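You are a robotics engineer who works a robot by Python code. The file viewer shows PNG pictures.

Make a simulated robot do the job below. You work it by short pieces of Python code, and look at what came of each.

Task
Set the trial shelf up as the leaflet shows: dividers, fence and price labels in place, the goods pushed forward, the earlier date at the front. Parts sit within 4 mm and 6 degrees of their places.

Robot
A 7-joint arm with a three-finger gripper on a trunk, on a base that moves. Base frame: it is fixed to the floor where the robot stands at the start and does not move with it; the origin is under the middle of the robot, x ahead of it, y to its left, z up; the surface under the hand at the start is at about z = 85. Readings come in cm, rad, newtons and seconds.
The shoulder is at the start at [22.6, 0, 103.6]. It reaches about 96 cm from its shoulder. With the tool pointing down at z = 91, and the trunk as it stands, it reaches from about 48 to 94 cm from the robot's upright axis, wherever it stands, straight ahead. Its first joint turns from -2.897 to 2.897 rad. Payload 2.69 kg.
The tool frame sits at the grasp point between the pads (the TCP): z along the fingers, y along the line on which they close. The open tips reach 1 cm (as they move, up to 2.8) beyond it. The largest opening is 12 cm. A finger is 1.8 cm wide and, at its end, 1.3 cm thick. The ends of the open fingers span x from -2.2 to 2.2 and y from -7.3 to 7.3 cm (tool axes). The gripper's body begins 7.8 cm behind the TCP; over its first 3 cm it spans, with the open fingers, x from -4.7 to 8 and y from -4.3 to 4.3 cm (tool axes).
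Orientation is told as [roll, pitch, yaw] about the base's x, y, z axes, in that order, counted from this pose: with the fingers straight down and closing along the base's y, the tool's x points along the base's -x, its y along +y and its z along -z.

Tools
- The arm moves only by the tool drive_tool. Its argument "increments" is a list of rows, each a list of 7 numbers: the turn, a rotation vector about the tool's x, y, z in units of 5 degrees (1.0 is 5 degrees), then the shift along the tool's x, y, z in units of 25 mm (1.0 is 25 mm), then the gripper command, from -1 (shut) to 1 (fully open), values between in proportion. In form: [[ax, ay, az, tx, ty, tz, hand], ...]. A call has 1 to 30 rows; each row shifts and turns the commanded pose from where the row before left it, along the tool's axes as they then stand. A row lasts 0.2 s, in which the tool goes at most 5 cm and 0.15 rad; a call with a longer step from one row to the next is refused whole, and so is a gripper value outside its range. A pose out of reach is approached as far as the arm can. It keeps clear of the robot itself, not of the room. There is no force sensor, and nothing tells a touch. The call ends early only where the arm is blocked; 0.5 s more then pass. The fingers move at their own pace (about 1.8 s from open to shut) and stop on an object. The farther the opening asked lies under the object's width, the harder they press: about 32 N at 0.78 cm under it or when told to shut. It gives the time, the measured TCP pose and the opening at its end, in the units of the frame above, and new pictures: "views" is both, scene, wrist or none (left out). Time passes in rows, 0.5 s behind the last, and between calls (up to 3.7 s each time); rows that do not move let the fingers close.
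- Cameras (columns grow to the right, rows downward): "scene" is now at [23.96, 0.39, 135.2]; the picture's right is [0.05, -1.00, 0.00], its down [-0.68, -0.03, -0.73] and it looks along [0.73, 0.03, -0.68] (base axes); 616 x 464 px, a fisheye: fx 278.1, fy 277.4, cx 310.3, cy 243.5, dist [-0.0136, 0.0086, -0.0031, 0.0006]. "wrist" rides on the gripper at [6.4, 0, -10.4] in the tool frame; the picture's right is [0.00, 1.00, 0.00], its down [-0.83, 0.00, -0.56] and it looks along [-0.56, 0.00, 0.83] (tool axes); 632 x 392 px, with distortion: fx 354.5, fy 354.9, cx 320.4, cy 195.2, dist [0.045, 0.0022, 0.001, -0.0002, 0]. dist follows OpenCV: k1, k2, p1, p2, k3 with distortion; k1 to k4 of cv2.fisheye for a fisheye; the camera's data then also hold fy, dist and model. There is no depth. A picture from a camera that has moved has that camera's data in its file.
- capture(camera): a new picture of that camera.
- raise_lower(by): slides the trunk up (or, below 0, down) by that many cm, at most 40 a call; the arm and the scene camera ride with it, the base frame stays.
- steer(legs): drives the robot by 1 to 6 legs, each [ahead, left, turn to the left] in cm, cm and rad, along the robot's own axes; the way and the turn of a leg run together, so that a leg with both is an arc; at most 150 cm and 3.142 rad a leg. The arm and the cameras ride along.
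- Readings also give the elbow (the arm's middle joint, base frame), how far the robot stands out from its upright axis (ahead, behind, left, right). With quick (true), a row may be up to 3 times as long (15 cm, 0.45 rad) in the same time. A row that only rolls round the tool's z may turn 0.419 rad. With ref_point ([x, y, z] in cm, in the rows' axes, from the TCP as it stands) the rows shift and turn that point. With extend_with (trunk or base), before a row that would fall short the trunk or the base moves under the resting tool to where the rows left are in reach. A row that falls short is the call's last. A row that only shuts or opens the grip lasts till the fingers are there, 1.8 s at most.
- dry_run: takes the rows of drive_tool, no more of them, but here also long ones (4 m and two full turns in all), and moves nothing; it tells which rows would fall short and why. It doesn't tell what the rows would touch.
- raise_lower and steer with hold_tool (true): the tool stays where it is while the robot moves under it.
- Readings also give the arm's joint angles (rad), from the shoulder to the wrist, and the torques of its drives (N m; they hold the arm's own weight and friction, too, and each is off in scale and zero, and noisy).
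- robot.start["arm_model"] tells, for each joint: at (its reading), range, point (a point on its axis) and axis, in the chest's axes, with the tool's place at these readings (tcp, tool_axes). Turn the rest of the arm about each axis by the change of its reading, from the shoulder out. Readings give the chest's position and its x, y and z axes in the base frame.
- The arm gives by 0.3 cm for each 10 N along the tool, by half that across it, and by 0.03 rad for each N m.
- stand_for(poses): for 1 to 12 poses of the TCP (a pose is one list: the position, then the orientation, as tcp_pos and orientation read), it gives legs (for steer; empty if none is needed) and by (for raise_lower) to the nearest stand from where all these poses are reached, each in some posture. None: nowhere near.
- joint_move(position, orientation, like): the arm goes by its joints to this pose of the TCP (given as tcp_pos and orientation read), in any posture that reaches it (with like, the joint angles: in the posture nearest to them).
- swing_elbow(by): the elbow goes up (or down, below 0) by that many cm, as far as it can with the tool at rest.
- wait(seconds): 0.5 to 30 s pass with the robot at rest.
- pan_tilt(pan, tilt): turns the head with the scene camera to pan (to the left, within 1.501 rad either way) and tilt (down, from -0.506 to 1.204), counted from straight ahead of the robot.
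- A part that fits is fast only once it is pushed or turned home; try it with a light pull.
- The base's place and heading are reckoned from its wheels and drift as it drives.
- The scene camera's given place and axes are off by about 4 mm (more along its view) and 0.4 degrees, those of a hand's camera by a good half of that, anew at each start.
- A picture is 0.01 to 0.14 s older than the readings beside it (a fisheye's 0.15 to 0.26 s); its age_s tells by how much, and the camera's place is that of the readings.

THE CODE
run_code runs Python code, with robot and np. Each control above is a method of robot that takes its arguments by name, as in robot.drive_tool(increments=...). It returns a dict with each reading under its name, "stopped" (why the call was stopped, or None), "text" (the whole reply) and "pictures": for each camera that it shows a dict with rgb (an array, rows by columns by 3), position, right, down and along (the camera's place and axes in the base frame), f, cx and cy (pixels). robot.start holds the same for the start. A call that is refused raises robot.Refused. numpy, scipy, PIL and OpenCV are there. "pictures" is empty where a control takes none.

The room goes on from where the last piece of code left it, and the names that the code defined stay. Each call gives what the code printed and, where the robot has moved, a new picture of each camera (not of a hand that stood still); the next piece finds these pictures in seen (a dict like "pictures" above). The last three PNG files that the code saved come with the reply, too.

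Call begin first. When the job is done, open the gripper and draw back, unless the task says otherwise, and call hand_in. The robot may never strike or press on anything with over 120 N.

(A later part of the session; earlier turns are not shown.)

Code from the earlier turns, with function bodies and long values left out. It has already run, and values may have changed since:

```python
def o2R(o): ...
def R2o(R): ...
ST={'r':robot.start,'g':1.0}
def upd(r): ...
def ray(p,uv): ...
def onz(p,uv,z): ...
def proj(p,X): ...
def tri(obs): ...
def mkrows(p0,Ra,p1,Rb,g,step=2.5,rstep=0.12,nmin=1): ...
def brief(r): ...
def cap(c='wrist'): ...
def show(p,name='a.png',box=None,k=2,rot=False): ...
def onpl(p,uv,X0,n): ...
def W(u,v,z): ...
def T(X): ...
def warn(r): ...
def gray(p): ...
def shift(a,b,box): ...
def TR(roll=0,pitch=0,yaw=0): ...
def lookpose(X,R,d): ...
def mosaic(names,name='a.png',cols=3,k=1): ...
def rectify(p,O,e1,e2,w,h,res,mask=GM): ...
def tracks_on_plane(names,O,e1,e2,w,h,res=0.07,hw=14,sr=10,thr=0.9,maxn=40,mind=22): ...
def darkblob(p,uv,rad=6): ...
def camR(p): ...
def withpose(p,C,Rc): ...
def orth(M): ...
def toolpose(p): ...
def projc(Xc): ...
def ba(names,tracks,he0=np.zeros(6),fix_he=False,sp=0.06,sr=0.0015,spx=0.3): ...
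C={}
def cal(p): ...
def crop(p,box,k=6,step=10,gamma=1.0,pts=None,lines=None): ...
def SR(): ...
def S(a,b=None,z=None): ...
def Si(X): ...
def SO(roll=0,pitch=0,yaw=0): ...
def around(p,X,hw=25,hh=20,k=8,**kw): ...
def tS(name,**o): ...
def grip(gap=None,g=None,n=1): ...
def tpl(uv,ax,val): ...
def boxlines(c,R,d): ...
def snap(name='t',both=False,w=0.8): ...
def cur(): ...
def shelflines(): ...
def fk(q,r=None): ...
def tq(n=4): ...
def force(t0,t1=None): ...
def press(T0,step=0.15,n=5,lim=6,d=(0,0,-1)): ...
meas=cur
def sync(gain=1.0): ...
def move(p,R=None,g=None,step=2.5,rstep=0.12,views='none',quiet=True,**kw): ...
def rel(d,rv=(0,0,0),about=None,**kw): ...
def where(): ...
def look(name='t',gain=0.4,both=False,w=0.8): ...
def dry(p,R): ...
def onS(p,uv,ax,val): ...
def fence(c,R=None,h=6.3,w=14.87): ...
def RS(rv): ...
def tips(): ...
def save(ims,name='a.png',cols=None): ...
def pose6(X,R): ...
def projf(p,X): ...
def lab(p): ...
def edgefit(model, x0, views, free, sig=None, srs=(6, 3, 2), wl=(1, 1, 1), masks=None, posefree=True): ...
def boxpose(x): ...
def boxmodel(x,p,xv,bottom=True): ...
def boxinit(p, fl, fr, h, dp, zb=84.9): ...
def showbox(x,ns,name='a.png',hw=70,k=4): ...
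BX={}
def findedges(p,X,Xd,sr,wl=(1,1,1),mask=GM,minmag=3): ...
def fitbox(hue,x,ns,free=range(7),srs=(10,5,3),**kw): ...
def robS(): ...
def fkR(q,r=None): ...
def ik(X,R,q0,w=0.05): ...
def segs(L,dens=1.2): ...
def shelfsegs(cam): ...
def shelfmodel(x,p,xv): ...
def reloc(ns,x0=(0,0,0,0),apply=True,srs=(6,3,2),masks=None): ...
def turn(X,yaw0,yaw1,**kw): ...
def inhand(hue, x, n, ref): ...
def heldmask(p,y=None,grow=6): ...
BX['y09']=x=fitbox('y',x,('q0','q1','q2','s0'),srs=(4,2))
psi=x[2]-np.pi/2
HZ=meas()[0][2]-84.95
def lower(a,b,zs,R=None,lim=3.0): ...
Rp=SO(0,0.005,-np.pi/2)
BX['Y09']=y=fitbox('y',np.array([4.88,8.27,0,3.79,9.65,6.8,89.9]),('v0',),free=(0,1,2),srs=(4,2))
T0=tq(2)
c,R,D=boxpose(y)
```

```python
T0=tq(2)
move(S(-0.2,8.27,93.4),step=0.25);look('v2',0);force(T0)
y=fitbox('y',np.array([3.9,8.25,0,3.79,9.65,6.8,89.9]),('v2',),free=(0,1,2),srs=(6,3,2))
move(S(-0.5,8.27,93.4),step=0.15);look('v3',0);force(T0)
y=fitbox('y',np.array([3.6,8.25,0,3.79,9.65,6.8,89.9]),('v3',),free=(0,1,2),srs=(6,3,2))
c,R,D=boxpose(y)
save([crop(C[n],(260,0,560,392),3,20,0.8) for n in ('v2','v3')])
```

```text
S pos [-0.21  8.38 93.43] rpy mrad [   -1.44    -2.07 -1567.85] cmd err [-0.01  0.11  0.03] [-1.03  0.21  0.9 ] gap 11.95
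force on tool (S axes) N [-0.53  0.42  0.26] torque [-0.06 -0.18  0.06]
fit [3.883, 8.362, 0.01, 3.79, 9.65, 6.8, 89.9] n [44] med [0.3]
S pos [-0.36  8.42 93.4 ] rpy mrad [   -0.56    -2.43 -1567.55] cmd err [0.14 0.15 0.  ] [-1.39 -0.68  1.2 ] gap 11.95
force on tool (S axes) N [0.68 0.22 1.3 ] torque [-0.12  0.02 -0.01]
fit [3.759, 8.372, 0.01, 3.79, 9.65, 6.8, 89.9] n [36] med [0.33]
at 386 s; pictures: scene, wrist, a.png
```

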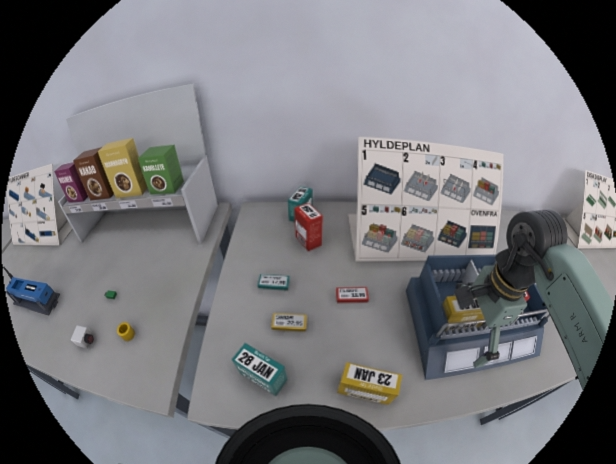

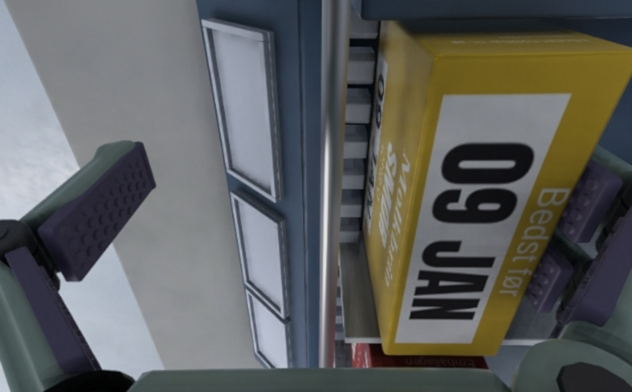

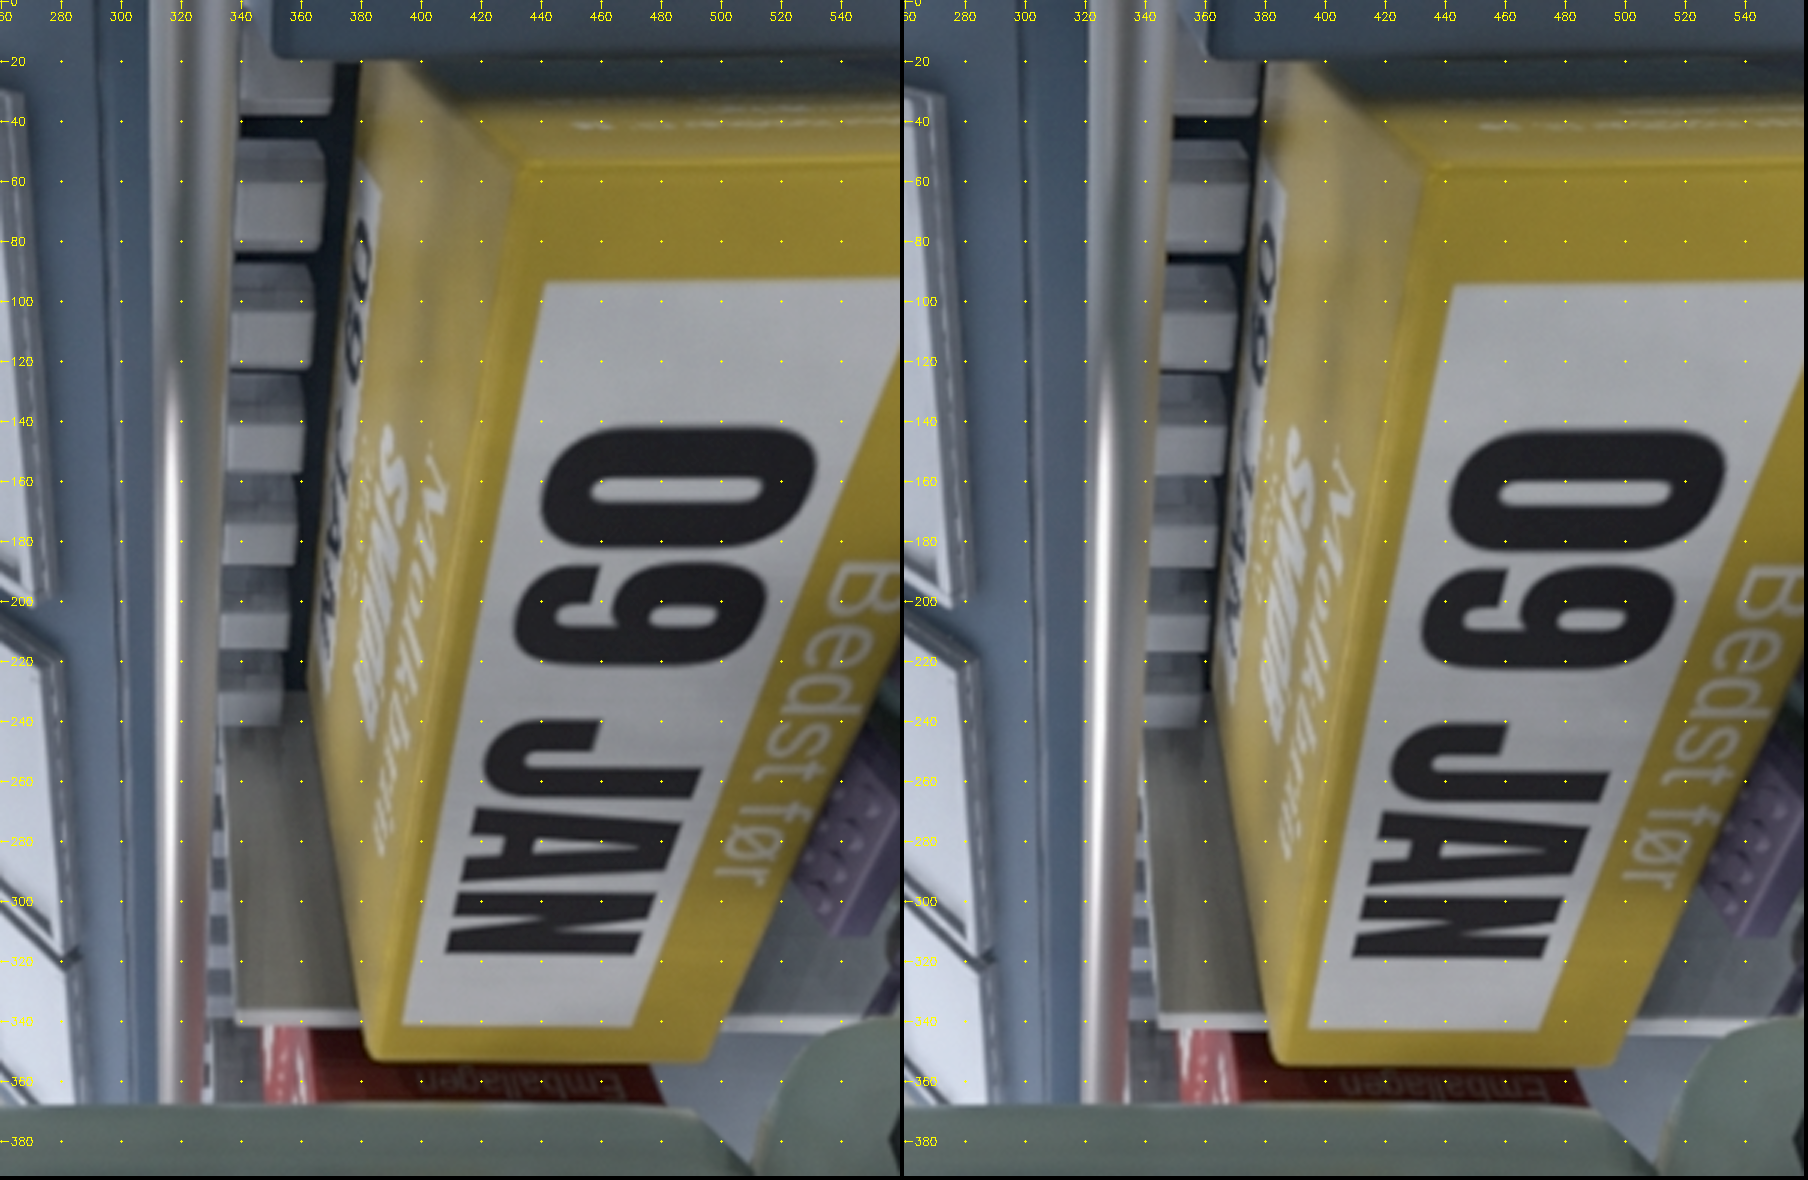

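```python
rel((-0.25,0,0),step=0.12);look('v2',0);force(T0)
rel((0.6,0,0),step=0.2);look('v3',0);force(T0)
rel((0,0,7),step=0.8);look('v4')
BX['Y09']=y=fitbox('y',np.array([3.5,8.25,0,3.79,9.65,6.8,89.9]),('v4',),free=(0,1,2),srs=(4,2))
save([crop(C[n],(260,0,460,392),3,20,0.8) for n in ('v2','v3','v4')])
```

```text
S pos [-0.71  8.32 93.46] rpy mrad [   -2.53    -2.49 -1569.09] cmd err [0.04 0.05 0.06] [-1.46  1.3  -0.35] gap 11.95
force on tool (S axes) N [1.02 0.11 0.6 ] torque [-0.09 -0.09 -0.05]
S pos [-0.16  8.34 93.4 ] rpy mrad [   -0.84    -2.22 -1567.83] cmd err [-0.01  0.07 -0.  ] [-1.19 -0.4   0.92] gap 11.95
force on tool (S axes) N [ 0.12 -0.06  0.83] torque [-0.06  0.12 -0.03]
S pos [ -0.05   8.41 100.35] rpy mrad [   -1.28    -2.15 -1568.24] cmd err [ 0.1   0.14 -0.05] [-1.11  0.04  0.51] gap 11.95
fit [3.524, 8.346, -0.001, 3.79, 9.65, 6.8, 89.9] n [56] med [0.25]
at 393 s; pictures: scene, wrist, a.png
```

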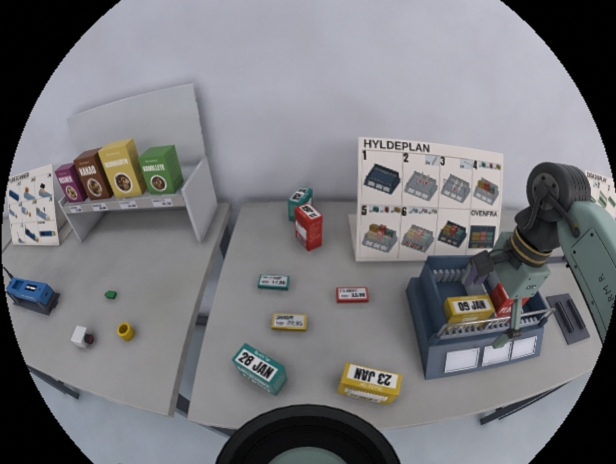

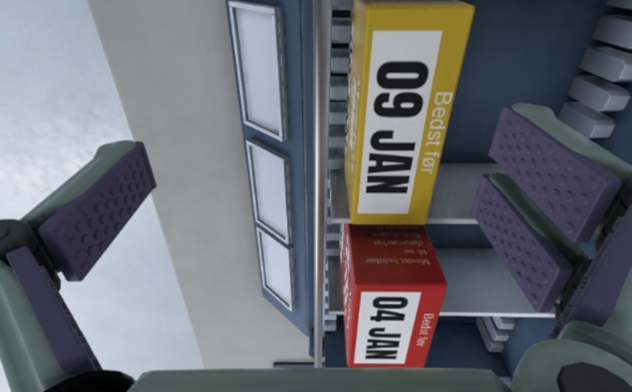

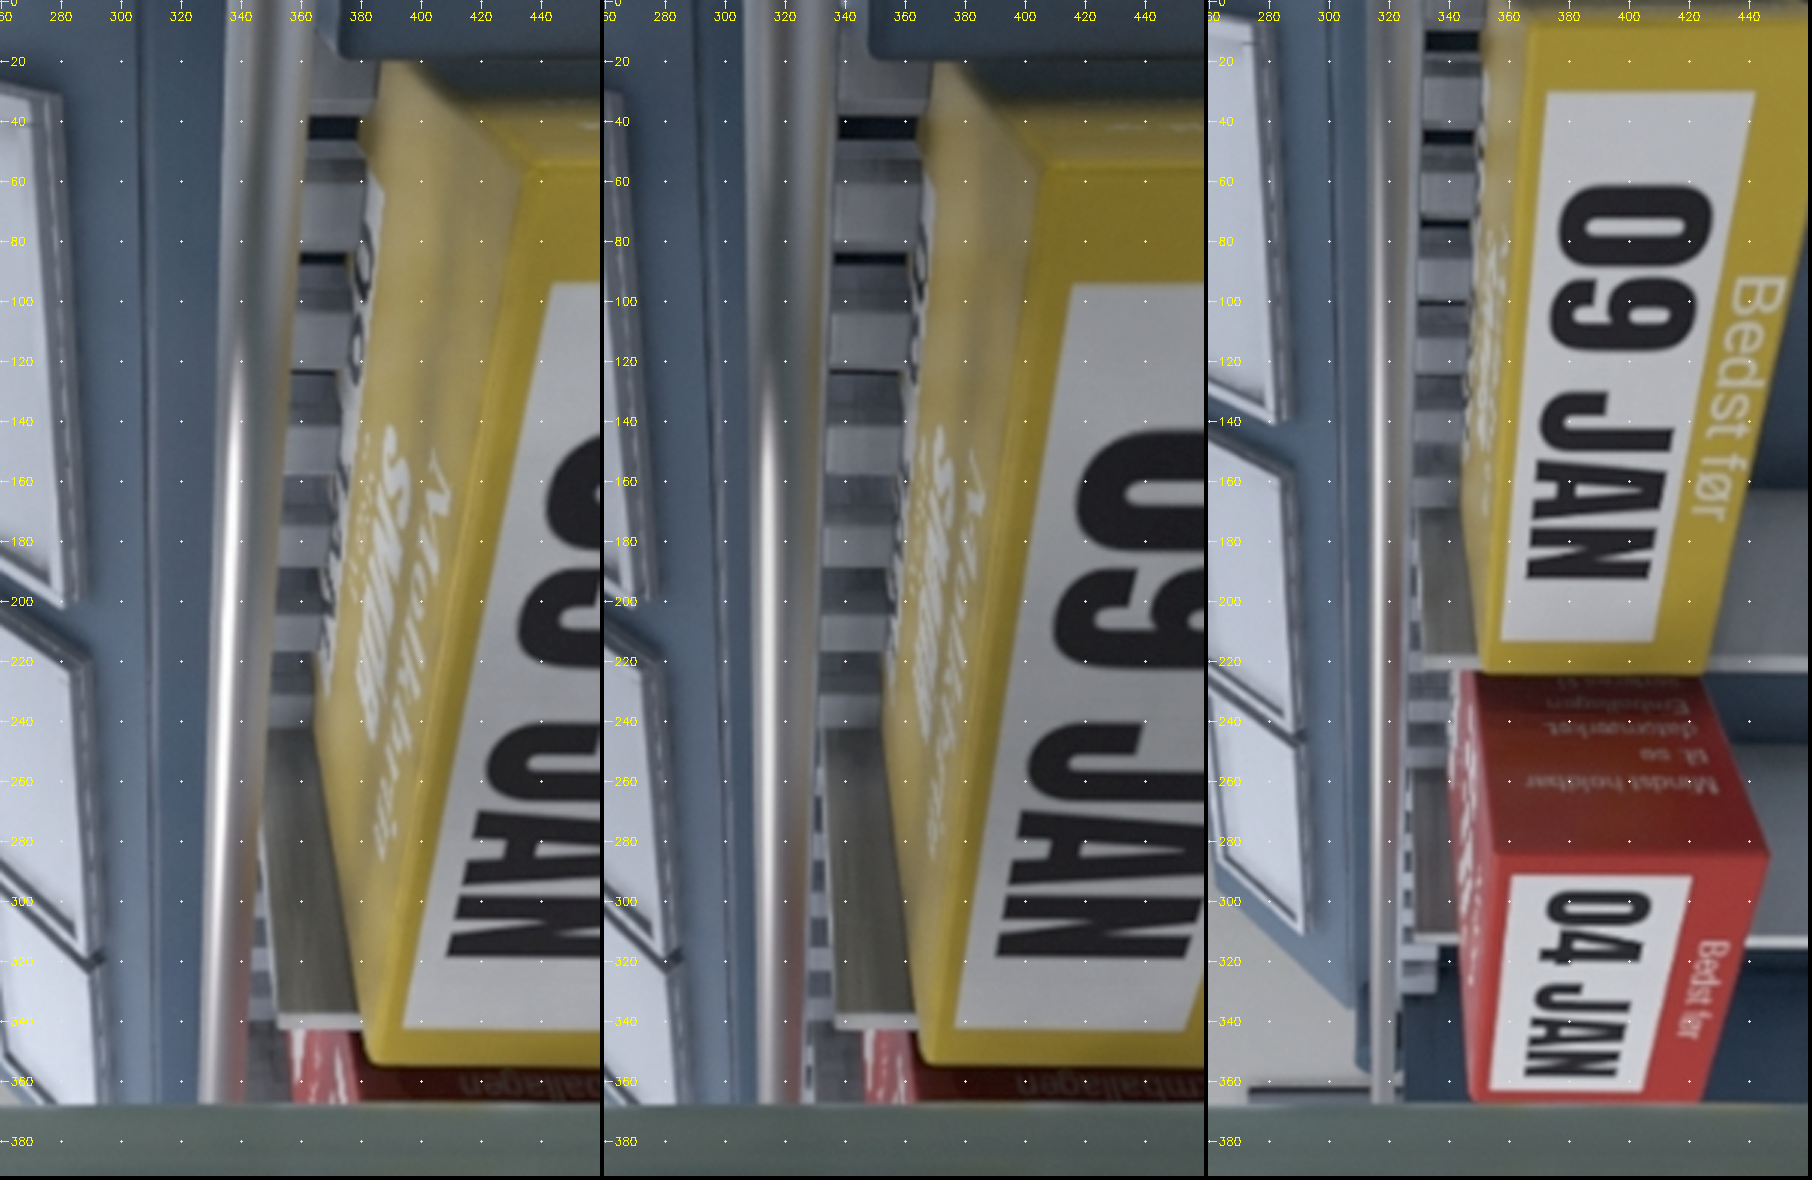

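```python
x=BX['t15'];psi=x[2]+np.pi/2
move(S(2,10,107),SO(0,0,-np.pi/2));move(S(14,42,107),SO(0,0,-0.8));grip(5.7)
move(S(38,43,105),SO(0,0,psi))
move(S(x[0],x[1],100),SO(0,0,psi),step=1.2);look('s0',both=True);print(ST['r']['joint angles'],Si(ST['r']['elbow']))
BX['t15']=x=fitbox('t',x,('q0','q1','q2','s0'),srs=(4,2))
c,R,D=boxpose(x);save(crop(C['s0'],(120,0,520,300),3,20,0.8,lines=boxlines(c,R,D)),'a.png')
```

```text
gap 5.67 tcp [ 14.12  41.96 107.22]
S pos [ 44.5   40.69 100.26] rpy mrad [   3.2    -2.57 -405.4 ] cmd err [ 0.15 -0.22  0.26] [ 1.92 -3.62  1.57] gap 5.67
[0.319, 1.854, -1.504, 0.695, -1.435, 1.826, -2.334] [ 10.98  30.1  113.89]
fit [44.333, 40.895, -1.977, 3.982, 8.038, 7.295, 84.85] n [61, 74, 60, 43] med [0.15, 0.19, 0.21, 0.12]
at 403 s; pictures: scene, wrist, a.png
```

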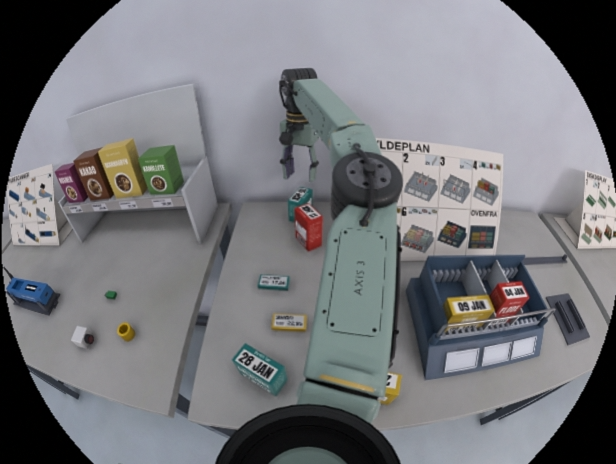

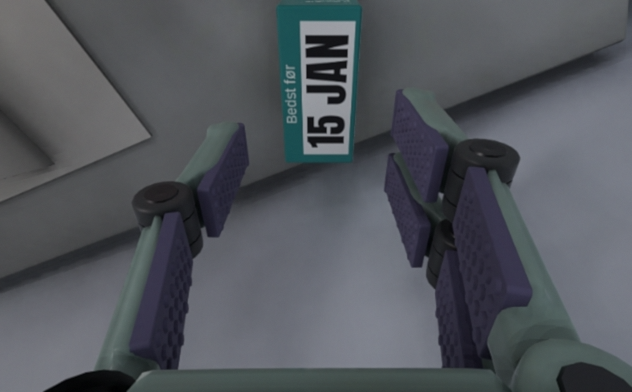

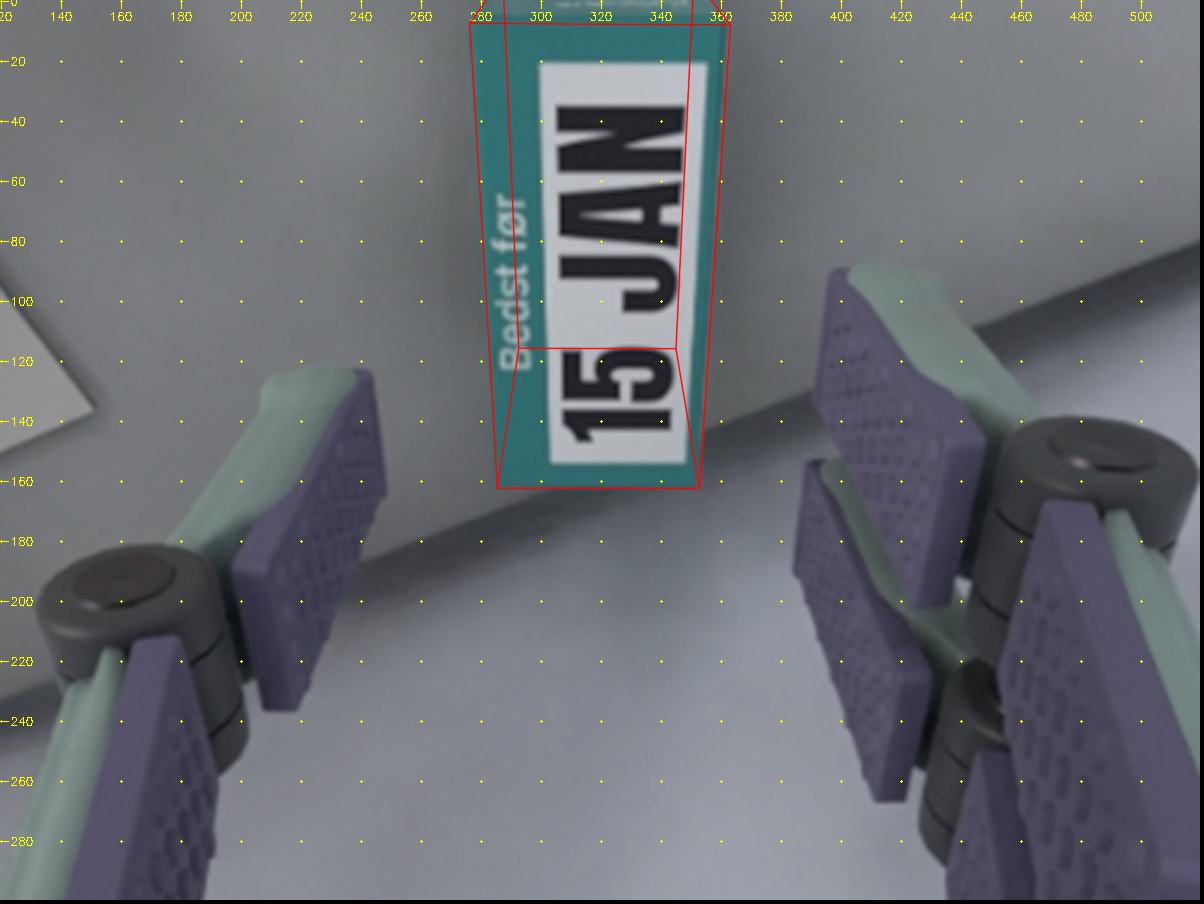

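```python
psi=x[2]+np.pi/2
move(S(x[0],x[1],93.0),SO(0,0,psi),step=0.8);look('s1')
grip(4.5);grip(3.35);look('s2',0);HZ=meas()[0][2]-84.95;print(HZ)
rel((0,0,2),step=0.5);rel((-1,0,11),step=1.5);look('s3')
move(S(32,45,109),SO(0,0,psi))
turn(S(16,42,109),psi,-1.5*np.pi)
move(S(11,12,109.2),SO(0,0,np.pi/2))
move(S(11,-9.0,109.2),SO(0,0,np.pi/2))
move(S(4.95,-9.0,107),SO(0,0,np.pi/2));look('t',both=True)
y=inhand('t',x,'t','s2');c,R,D=boxpose(y);print(y,ST['r']['joint angles'])
save(crop(C['t'],(0,0,632,392),3,20,0.8,lines=shelflines()+[(l,(0,255,0)) for l in boxlines(c,R,D)]))
```

```text
S pos [44.3  40.81 93.11] rpy mrad [   2.75   -2.74 -406.17] cmd err [-0.03 -0.09  0.11] [ 1.45 -3.6  -0.45] gap 5.67
gap 4.48 tcp [44.33 40.92 93.12]
gap 4.01 tcp [44.33 40.94 93.13]
S pos [44.31 40.83 93.12] rpy mrad [   2.63   -2.77 -406.1 ] cmd err [-0.01 -0.03  0.08] [ 0.74 -2.14 -0.2 ] gap 4.01
8.172645595540658
S pos [ 43.34  40.88 106.14] rpy mrad [   3.02   -1.65 -405.24] cmd err [0.02 0.02 0.1 ] [ 1.55 -1.26  0.66] gap 4.01
S pos [  4.81  -8.85 107.14] rpy mrad [   5.77   -0.03 1563.65] cmd err [-0.14  0.15  0.14] [ 0.05  5.77 -7.14] gap 4.01
[ 4.73 -8.86 -0.01  3.98  8.04  7.3  98.87] [1.763, 1.92, -1.267, 1.351, -1.278, 1.932, 1.271]
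at 429 s; pictures: scene, wrist, a.png
```

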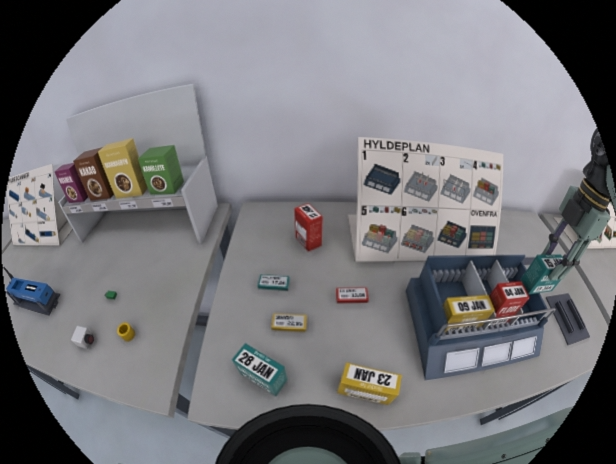

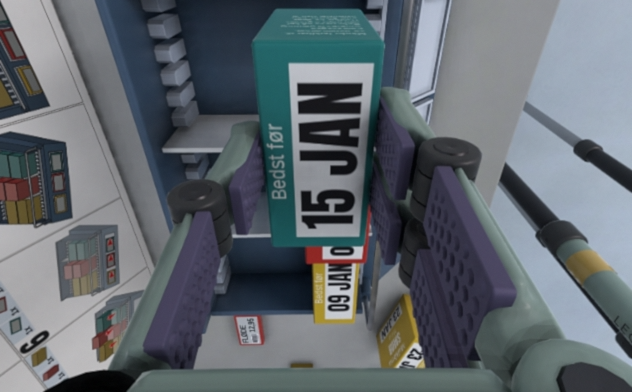

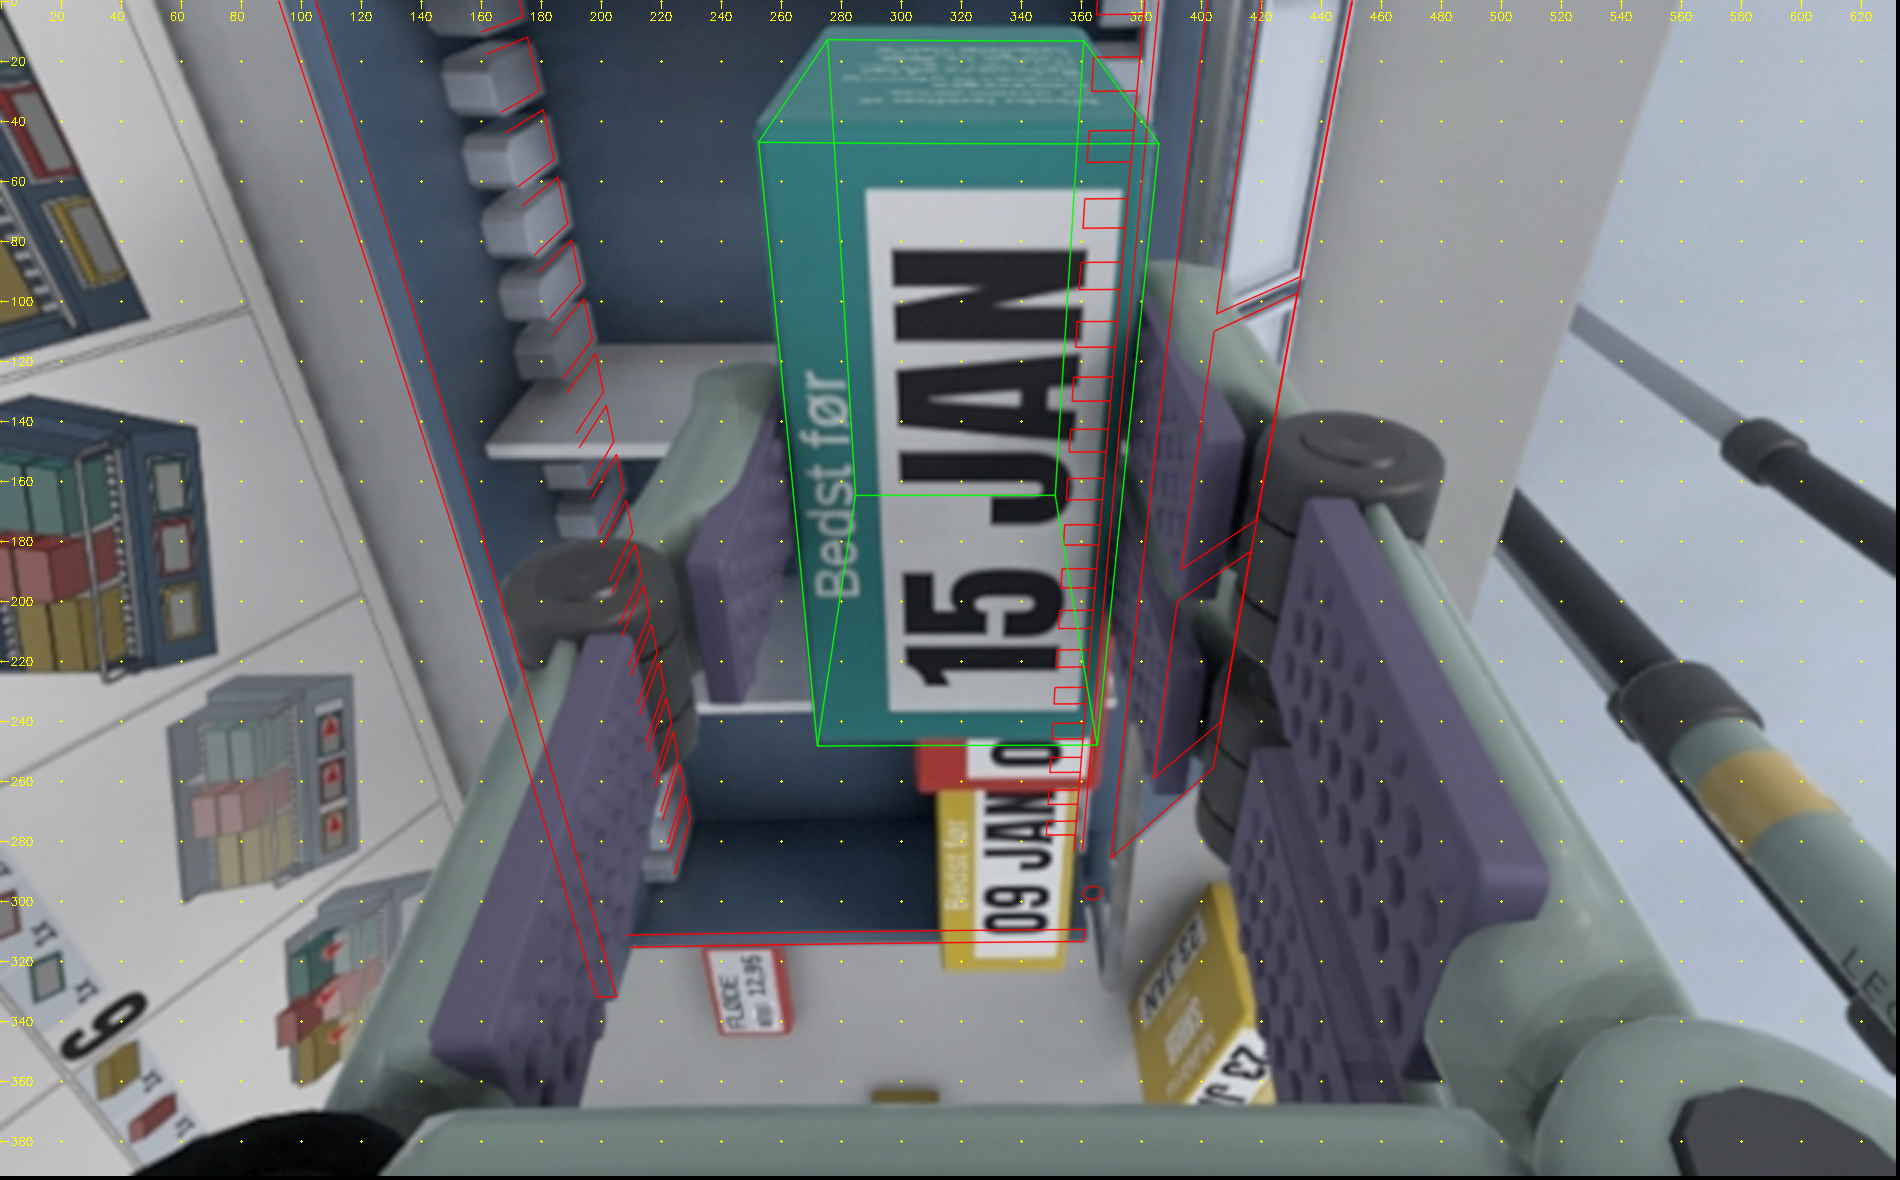

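```python
Rp=SO(0.002,-0.002,np.pi/2)
move(S(5.1,-8.89,105.0),Rp,step=0.8);look('t');move(S(5.1,-8.89,104.6),Rp);look('t')
T0=lower(5.1,-8.89,(103.7,102.8,100.5,98.35),Rp)
press(T0,0.15,5,1.5)
y=inhand('t',x,'t','s2');print(y)
```

```text
S pos [  4.96  -8.76 105.23] rpy mrad [   5.99   -0.83 1564.21] cmd err [-0.14  0.13  0.23] [-1.16  3.99 -6.58] gap 4.01
S pos [  5.11  -8.79 104.73] rpy mrad [   1.62    0.04 1570.07] cmd err [0.01 0.1  0.13] [-2.04 -0.38 -0.73] gap 4.01
S pos [  5.09  -8.83 103.67] rpy mrad [   1.12    0.75 1569.7 ] cmd err [-0.01  0.06 -0.03] [-2.75 -0.87 -1.1 ] gap 4.01
force on tool (S axes) N [ 0.18 -0.55 -0.23] torque [0.13 0.01 0.01]
S pos [  4.94  -8.86 102.87] rpy mrad [   1.06    0.66 1570.33] cmd err [-0.16  0.03  0.07] [-2.66 -0.94 -0.46] gap 4.01
force on tool (S axes) N [-0.24  0.52  0.04] torque [-0.16  0.05 -0.02]
S pos [  5.1   -8.79 100.43] rpy mrad [   1.61    0.48 1569.51] cmd err [-0.    0.1  -0.07] [-2.48 -0.39 -1.29] gap 4.01
force on tool (S axes) N [-0.16  0.68 -0.53] torque [-0.29  0.12 -0.05]
S pos [ 5.06 -8.84 98.38] rpy mrad [   0.76    0.47 1569.6 ] cmd err [-0.04  0.05  0.03] [-2.47 -1.24 -1.2 ] gap 4.01
force on tool (S axes) N [ 0.3  -0.64 -0.03] torque [ 0.19  0.07 -0.01]
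S pos [ 5.03 -8.83 98.18] rpy mrad [   0.75    0.97 1570.18] cmd err [-0.07  0.06 -0.02] [-2.97 -1.25 -0.62] gap 4.01
force on tool (S axes) N [ 0.34 -0.27 -0.03] torque [0.06 0.09 0.01]
S pos [ 5.1  -8.86 98.03] rpy mrad [   1.11   -0.2  1569.74] cmd err [-0.    0.03 -0.02] [-1.8  -0.89 -1.06] gap 4.01
force on tool (S axes) N [ 0.15 -0.45  1.91] torque [ 0.09 -0.03  0.04]
[ 5.03 -8.87 -0.    3.98  8.04  7.3  89.76]
at 441 s; pictures: scene, wrist
```

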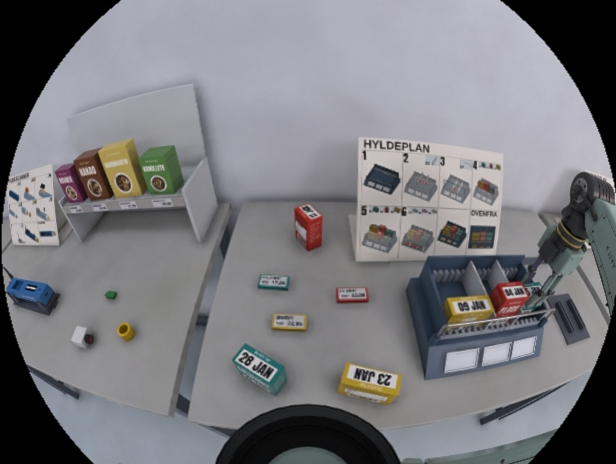

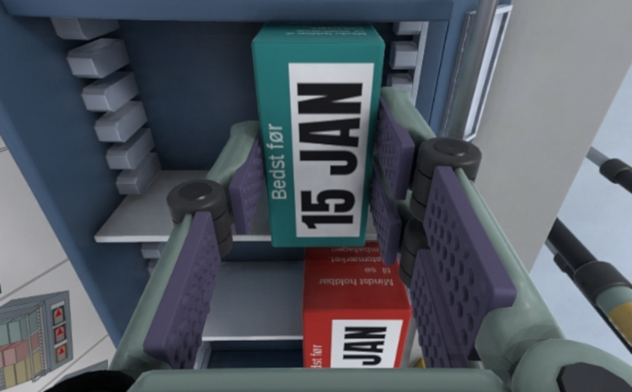

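```python
rel((0,0,0.08));grip(4.8);rel((0,0,4.5),step=0.8);grip(12)
move(S(1.8,-9.0,101),SO(0,0,np.pi/2),step=1.2);look('v0')
BX['T15']=y=fitbox('t',np.array([5.05,-9.0,0,3.98,8.1,7.2,89.9]),('v0',),free=(0,1,2),srs=(4,2))
move(S(1.8,y[1],93.7),step=0.8);look('v1');T0=tq(2)
move(S(-0.1,y[1],93.7),step=0.25);look('v2',0);force(T0)
y=fitbox('t',np.array([3.95,-9,0,3.98,8.1,7.2,89.9]),('v2',),free=(0,1,2),srs=(6,3,2))
save([crop(C[n],(60,0,380,392),3,20,0.8) for n in ('v1','v2')])
```

```text
gap 4.76 tcp [ 5.16 -8.86 98.12]
gap 11.98 tcp [  5.06  -8.81 102.63]
S pos [  1.85  -8.98 100.92] rpy mrad [   0.57    0.72 1571.06] cmd err [ 0.05  0.02 -0.08] [-0.72  0.57  0.26] gap 11.98
fit [5.016, -9.064, -0.007, 3.98, 8.1, 7.2, 89.9] n [49] med [0.55]
S pos [ 1.85 -8.99 93.75] rpy mrad [   0.58    0.11 1570.1 ] cmd err [0.05 0.07 0.05] [ 0.18  0.35 -0.8 ] gap 11.98
S pos [-0.17 -9.08 93.77] rpy mrad [   0.94    0.39 1571.17] cmd err [-0.07 -0.02  0.07] [-0.17  0.58  0.59] gap 11.98
force on tool (S axes) N [ 0.11  0.05 -0.01] torque [-0.   -0.02  0.01]
fit [3.785, -9.035, 0.004, 3.98, 8.1, 7.2, 89.9] n [28] med [0.19]
at 454 s; pictures: scene, wrist, a.png
```

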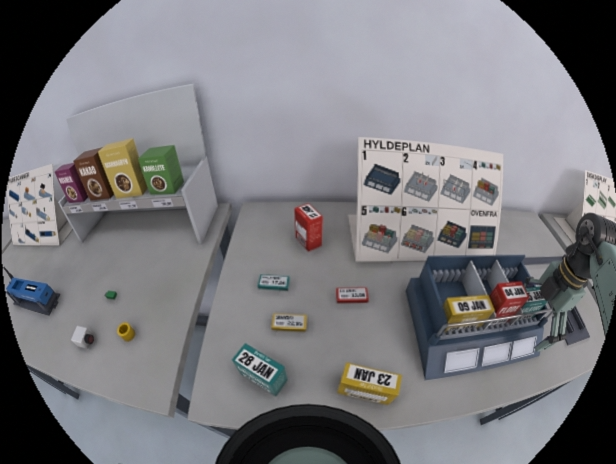

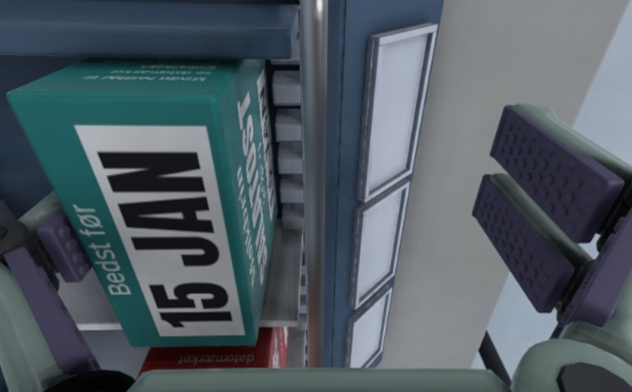

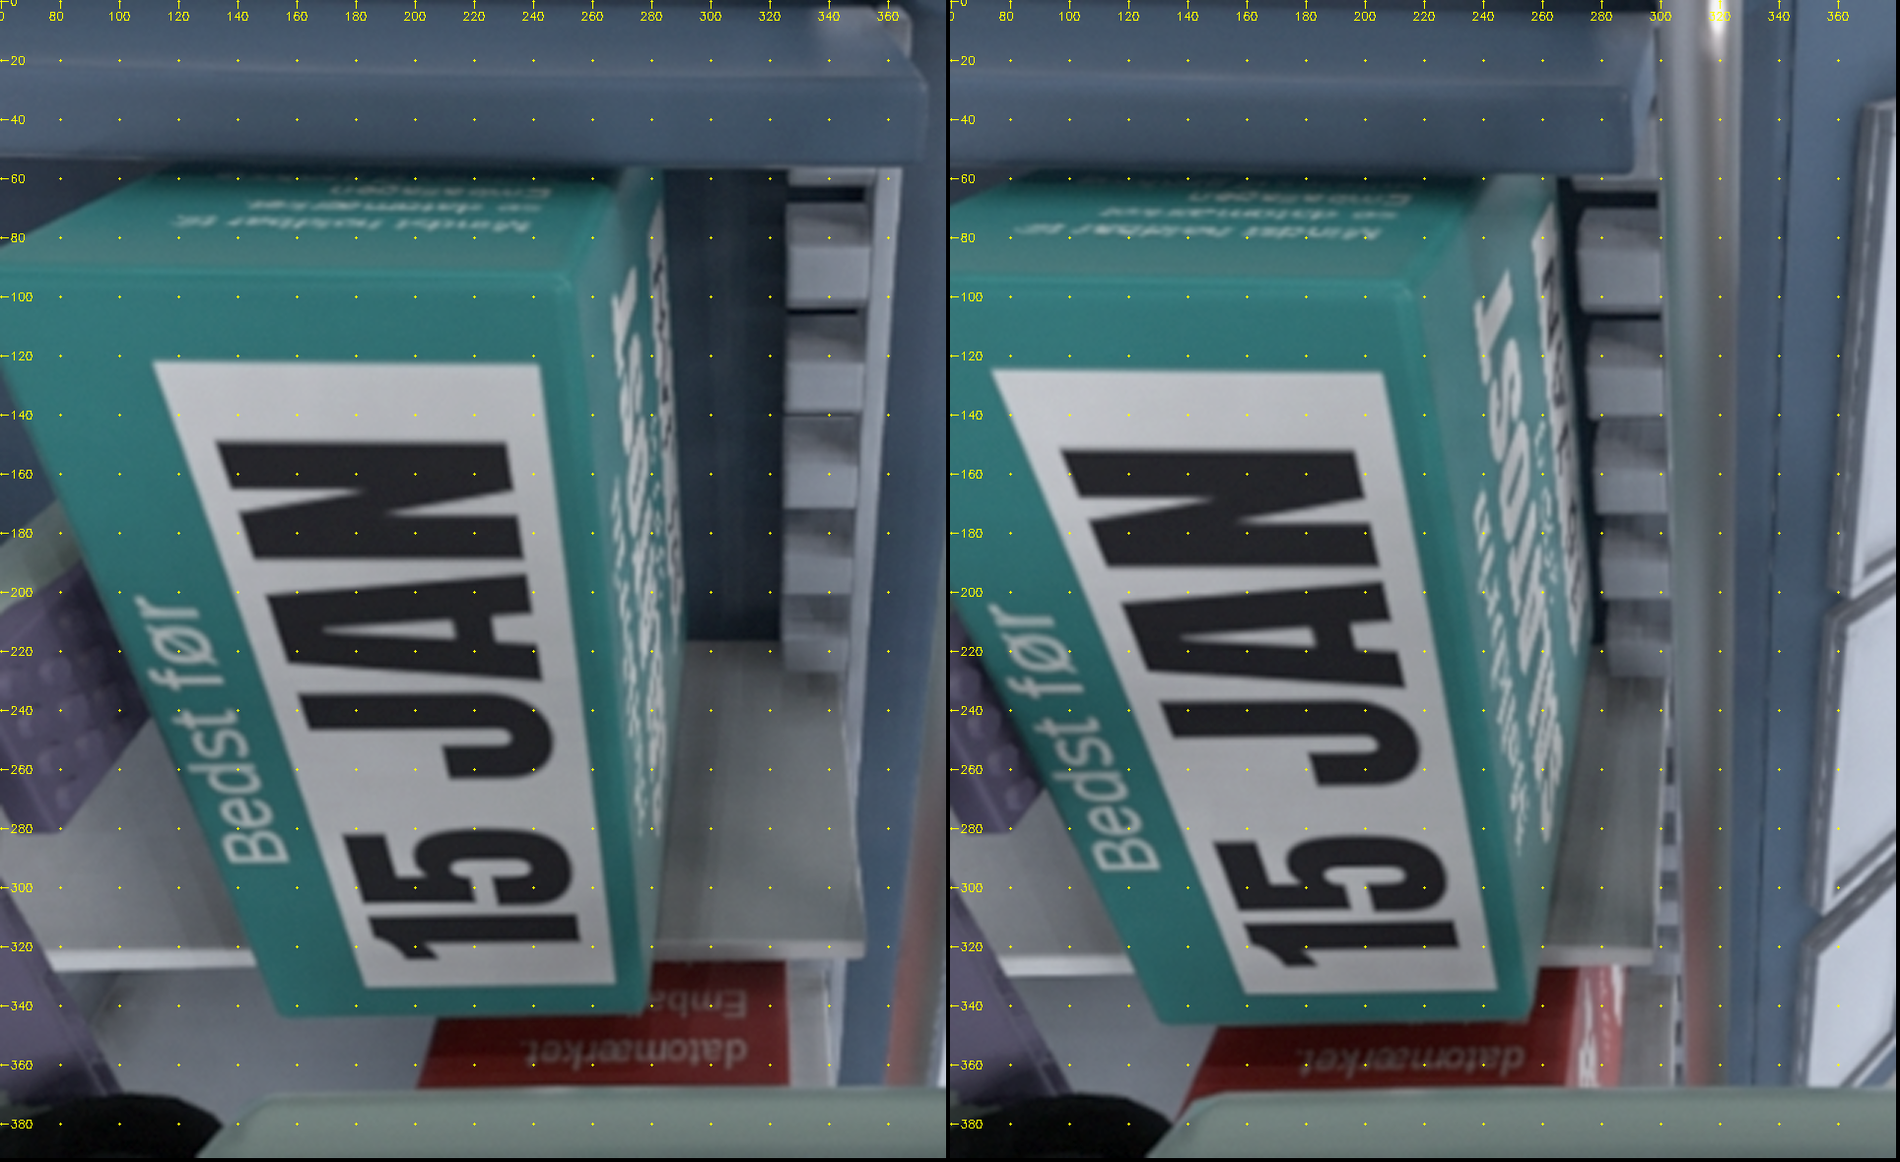

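```python
rel((-0.37,0,0),step=0.12);look('v2',0);force(T0)
rel((0.6,0,0),step=0.2);look('v3',0)
rel((0,0,8),step=0.8);look('v4')
BX['T15']=y=fitbox('t',np.array([3.6,-9,0,3.98,8.1,7.2,89.9]),('v4',),free=(0,1,2),srs=(4,2))
save([crop(C[n],(180,0,380,392),3,20,0.8) for n in ('v2','v3','v4')])
x=BX['r11'];psi=x[2]-np.pi
move(S(4,-5,108),SO(0,0,np.pi/2));move(S(8,15,108),SO(0,0,np.pi/2));grip(8.0)
turn(S(18,42,107),-1.5*np.pi,psi)
move(S(x[0],x[1],101),SO(0,0,psi),step=1.5);look('r1');print(ST['r']['joint angles'])
BX['r11']=x=fitbox('r',x,('q0','q1','q2','r1'),srs=(4,2))
c,R,D=boxpose(x);save(crop(C['r1'],(120,0,520,300),3,20,0.8,lines=boxlines(c,R,D)),'b.png')
```

```text
S pos [-0.54 -9.05 93.72] rpy mrad [   1.41    0.71 1570.51] cmd err [-0.07  0.01  0.02] [-0.5   1.05 -0.08] gap 11.98
force on tool (S axes) N [-0.1   0.29  0.23] torque [-0.09 -0.03  0.  ]
S pos [ 0.17 -8.99 93.69] rpy mrad [   1.27    1.3  1569.53] cmd err [ 0.04  0.07 -0.01] [-1.09  0.91 -1.05] gap 11.98
S pos [  0.02  -9.03 101.61] rpy mrad [   1.41    0.93 1570.49] cmd err [-0.11  0.03 -0.09] [-0.71  1.04 -0.1 ] gap 11.98
fit [3.406, -9.019, -0.005, 3.98, 8.1, 7.2, 89.9] n [49] med [0.48]
gap 7.99 tcp [  8.    14.97 108.14]
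S pos [ 32.68  38.25 101.08] rpy mrad [    1.46    -1.24 -1011.54] cmd err [ 0.   -0.2   0.08] [-0.27 -1.9  -4.61] gap 7.99
[0.738, 1.864, -1.358, 1.419, -1.306, 1.815, -1.388]
fit [32.66, 38.463, 2.134, 4.133, 6.569, 9.962, 84.674] n [81, 76, 76, 73] med [0.1, 0.09, 0.13, 0.09]
at 476 s; pictures: scene, wrist, a.png, b.png
```

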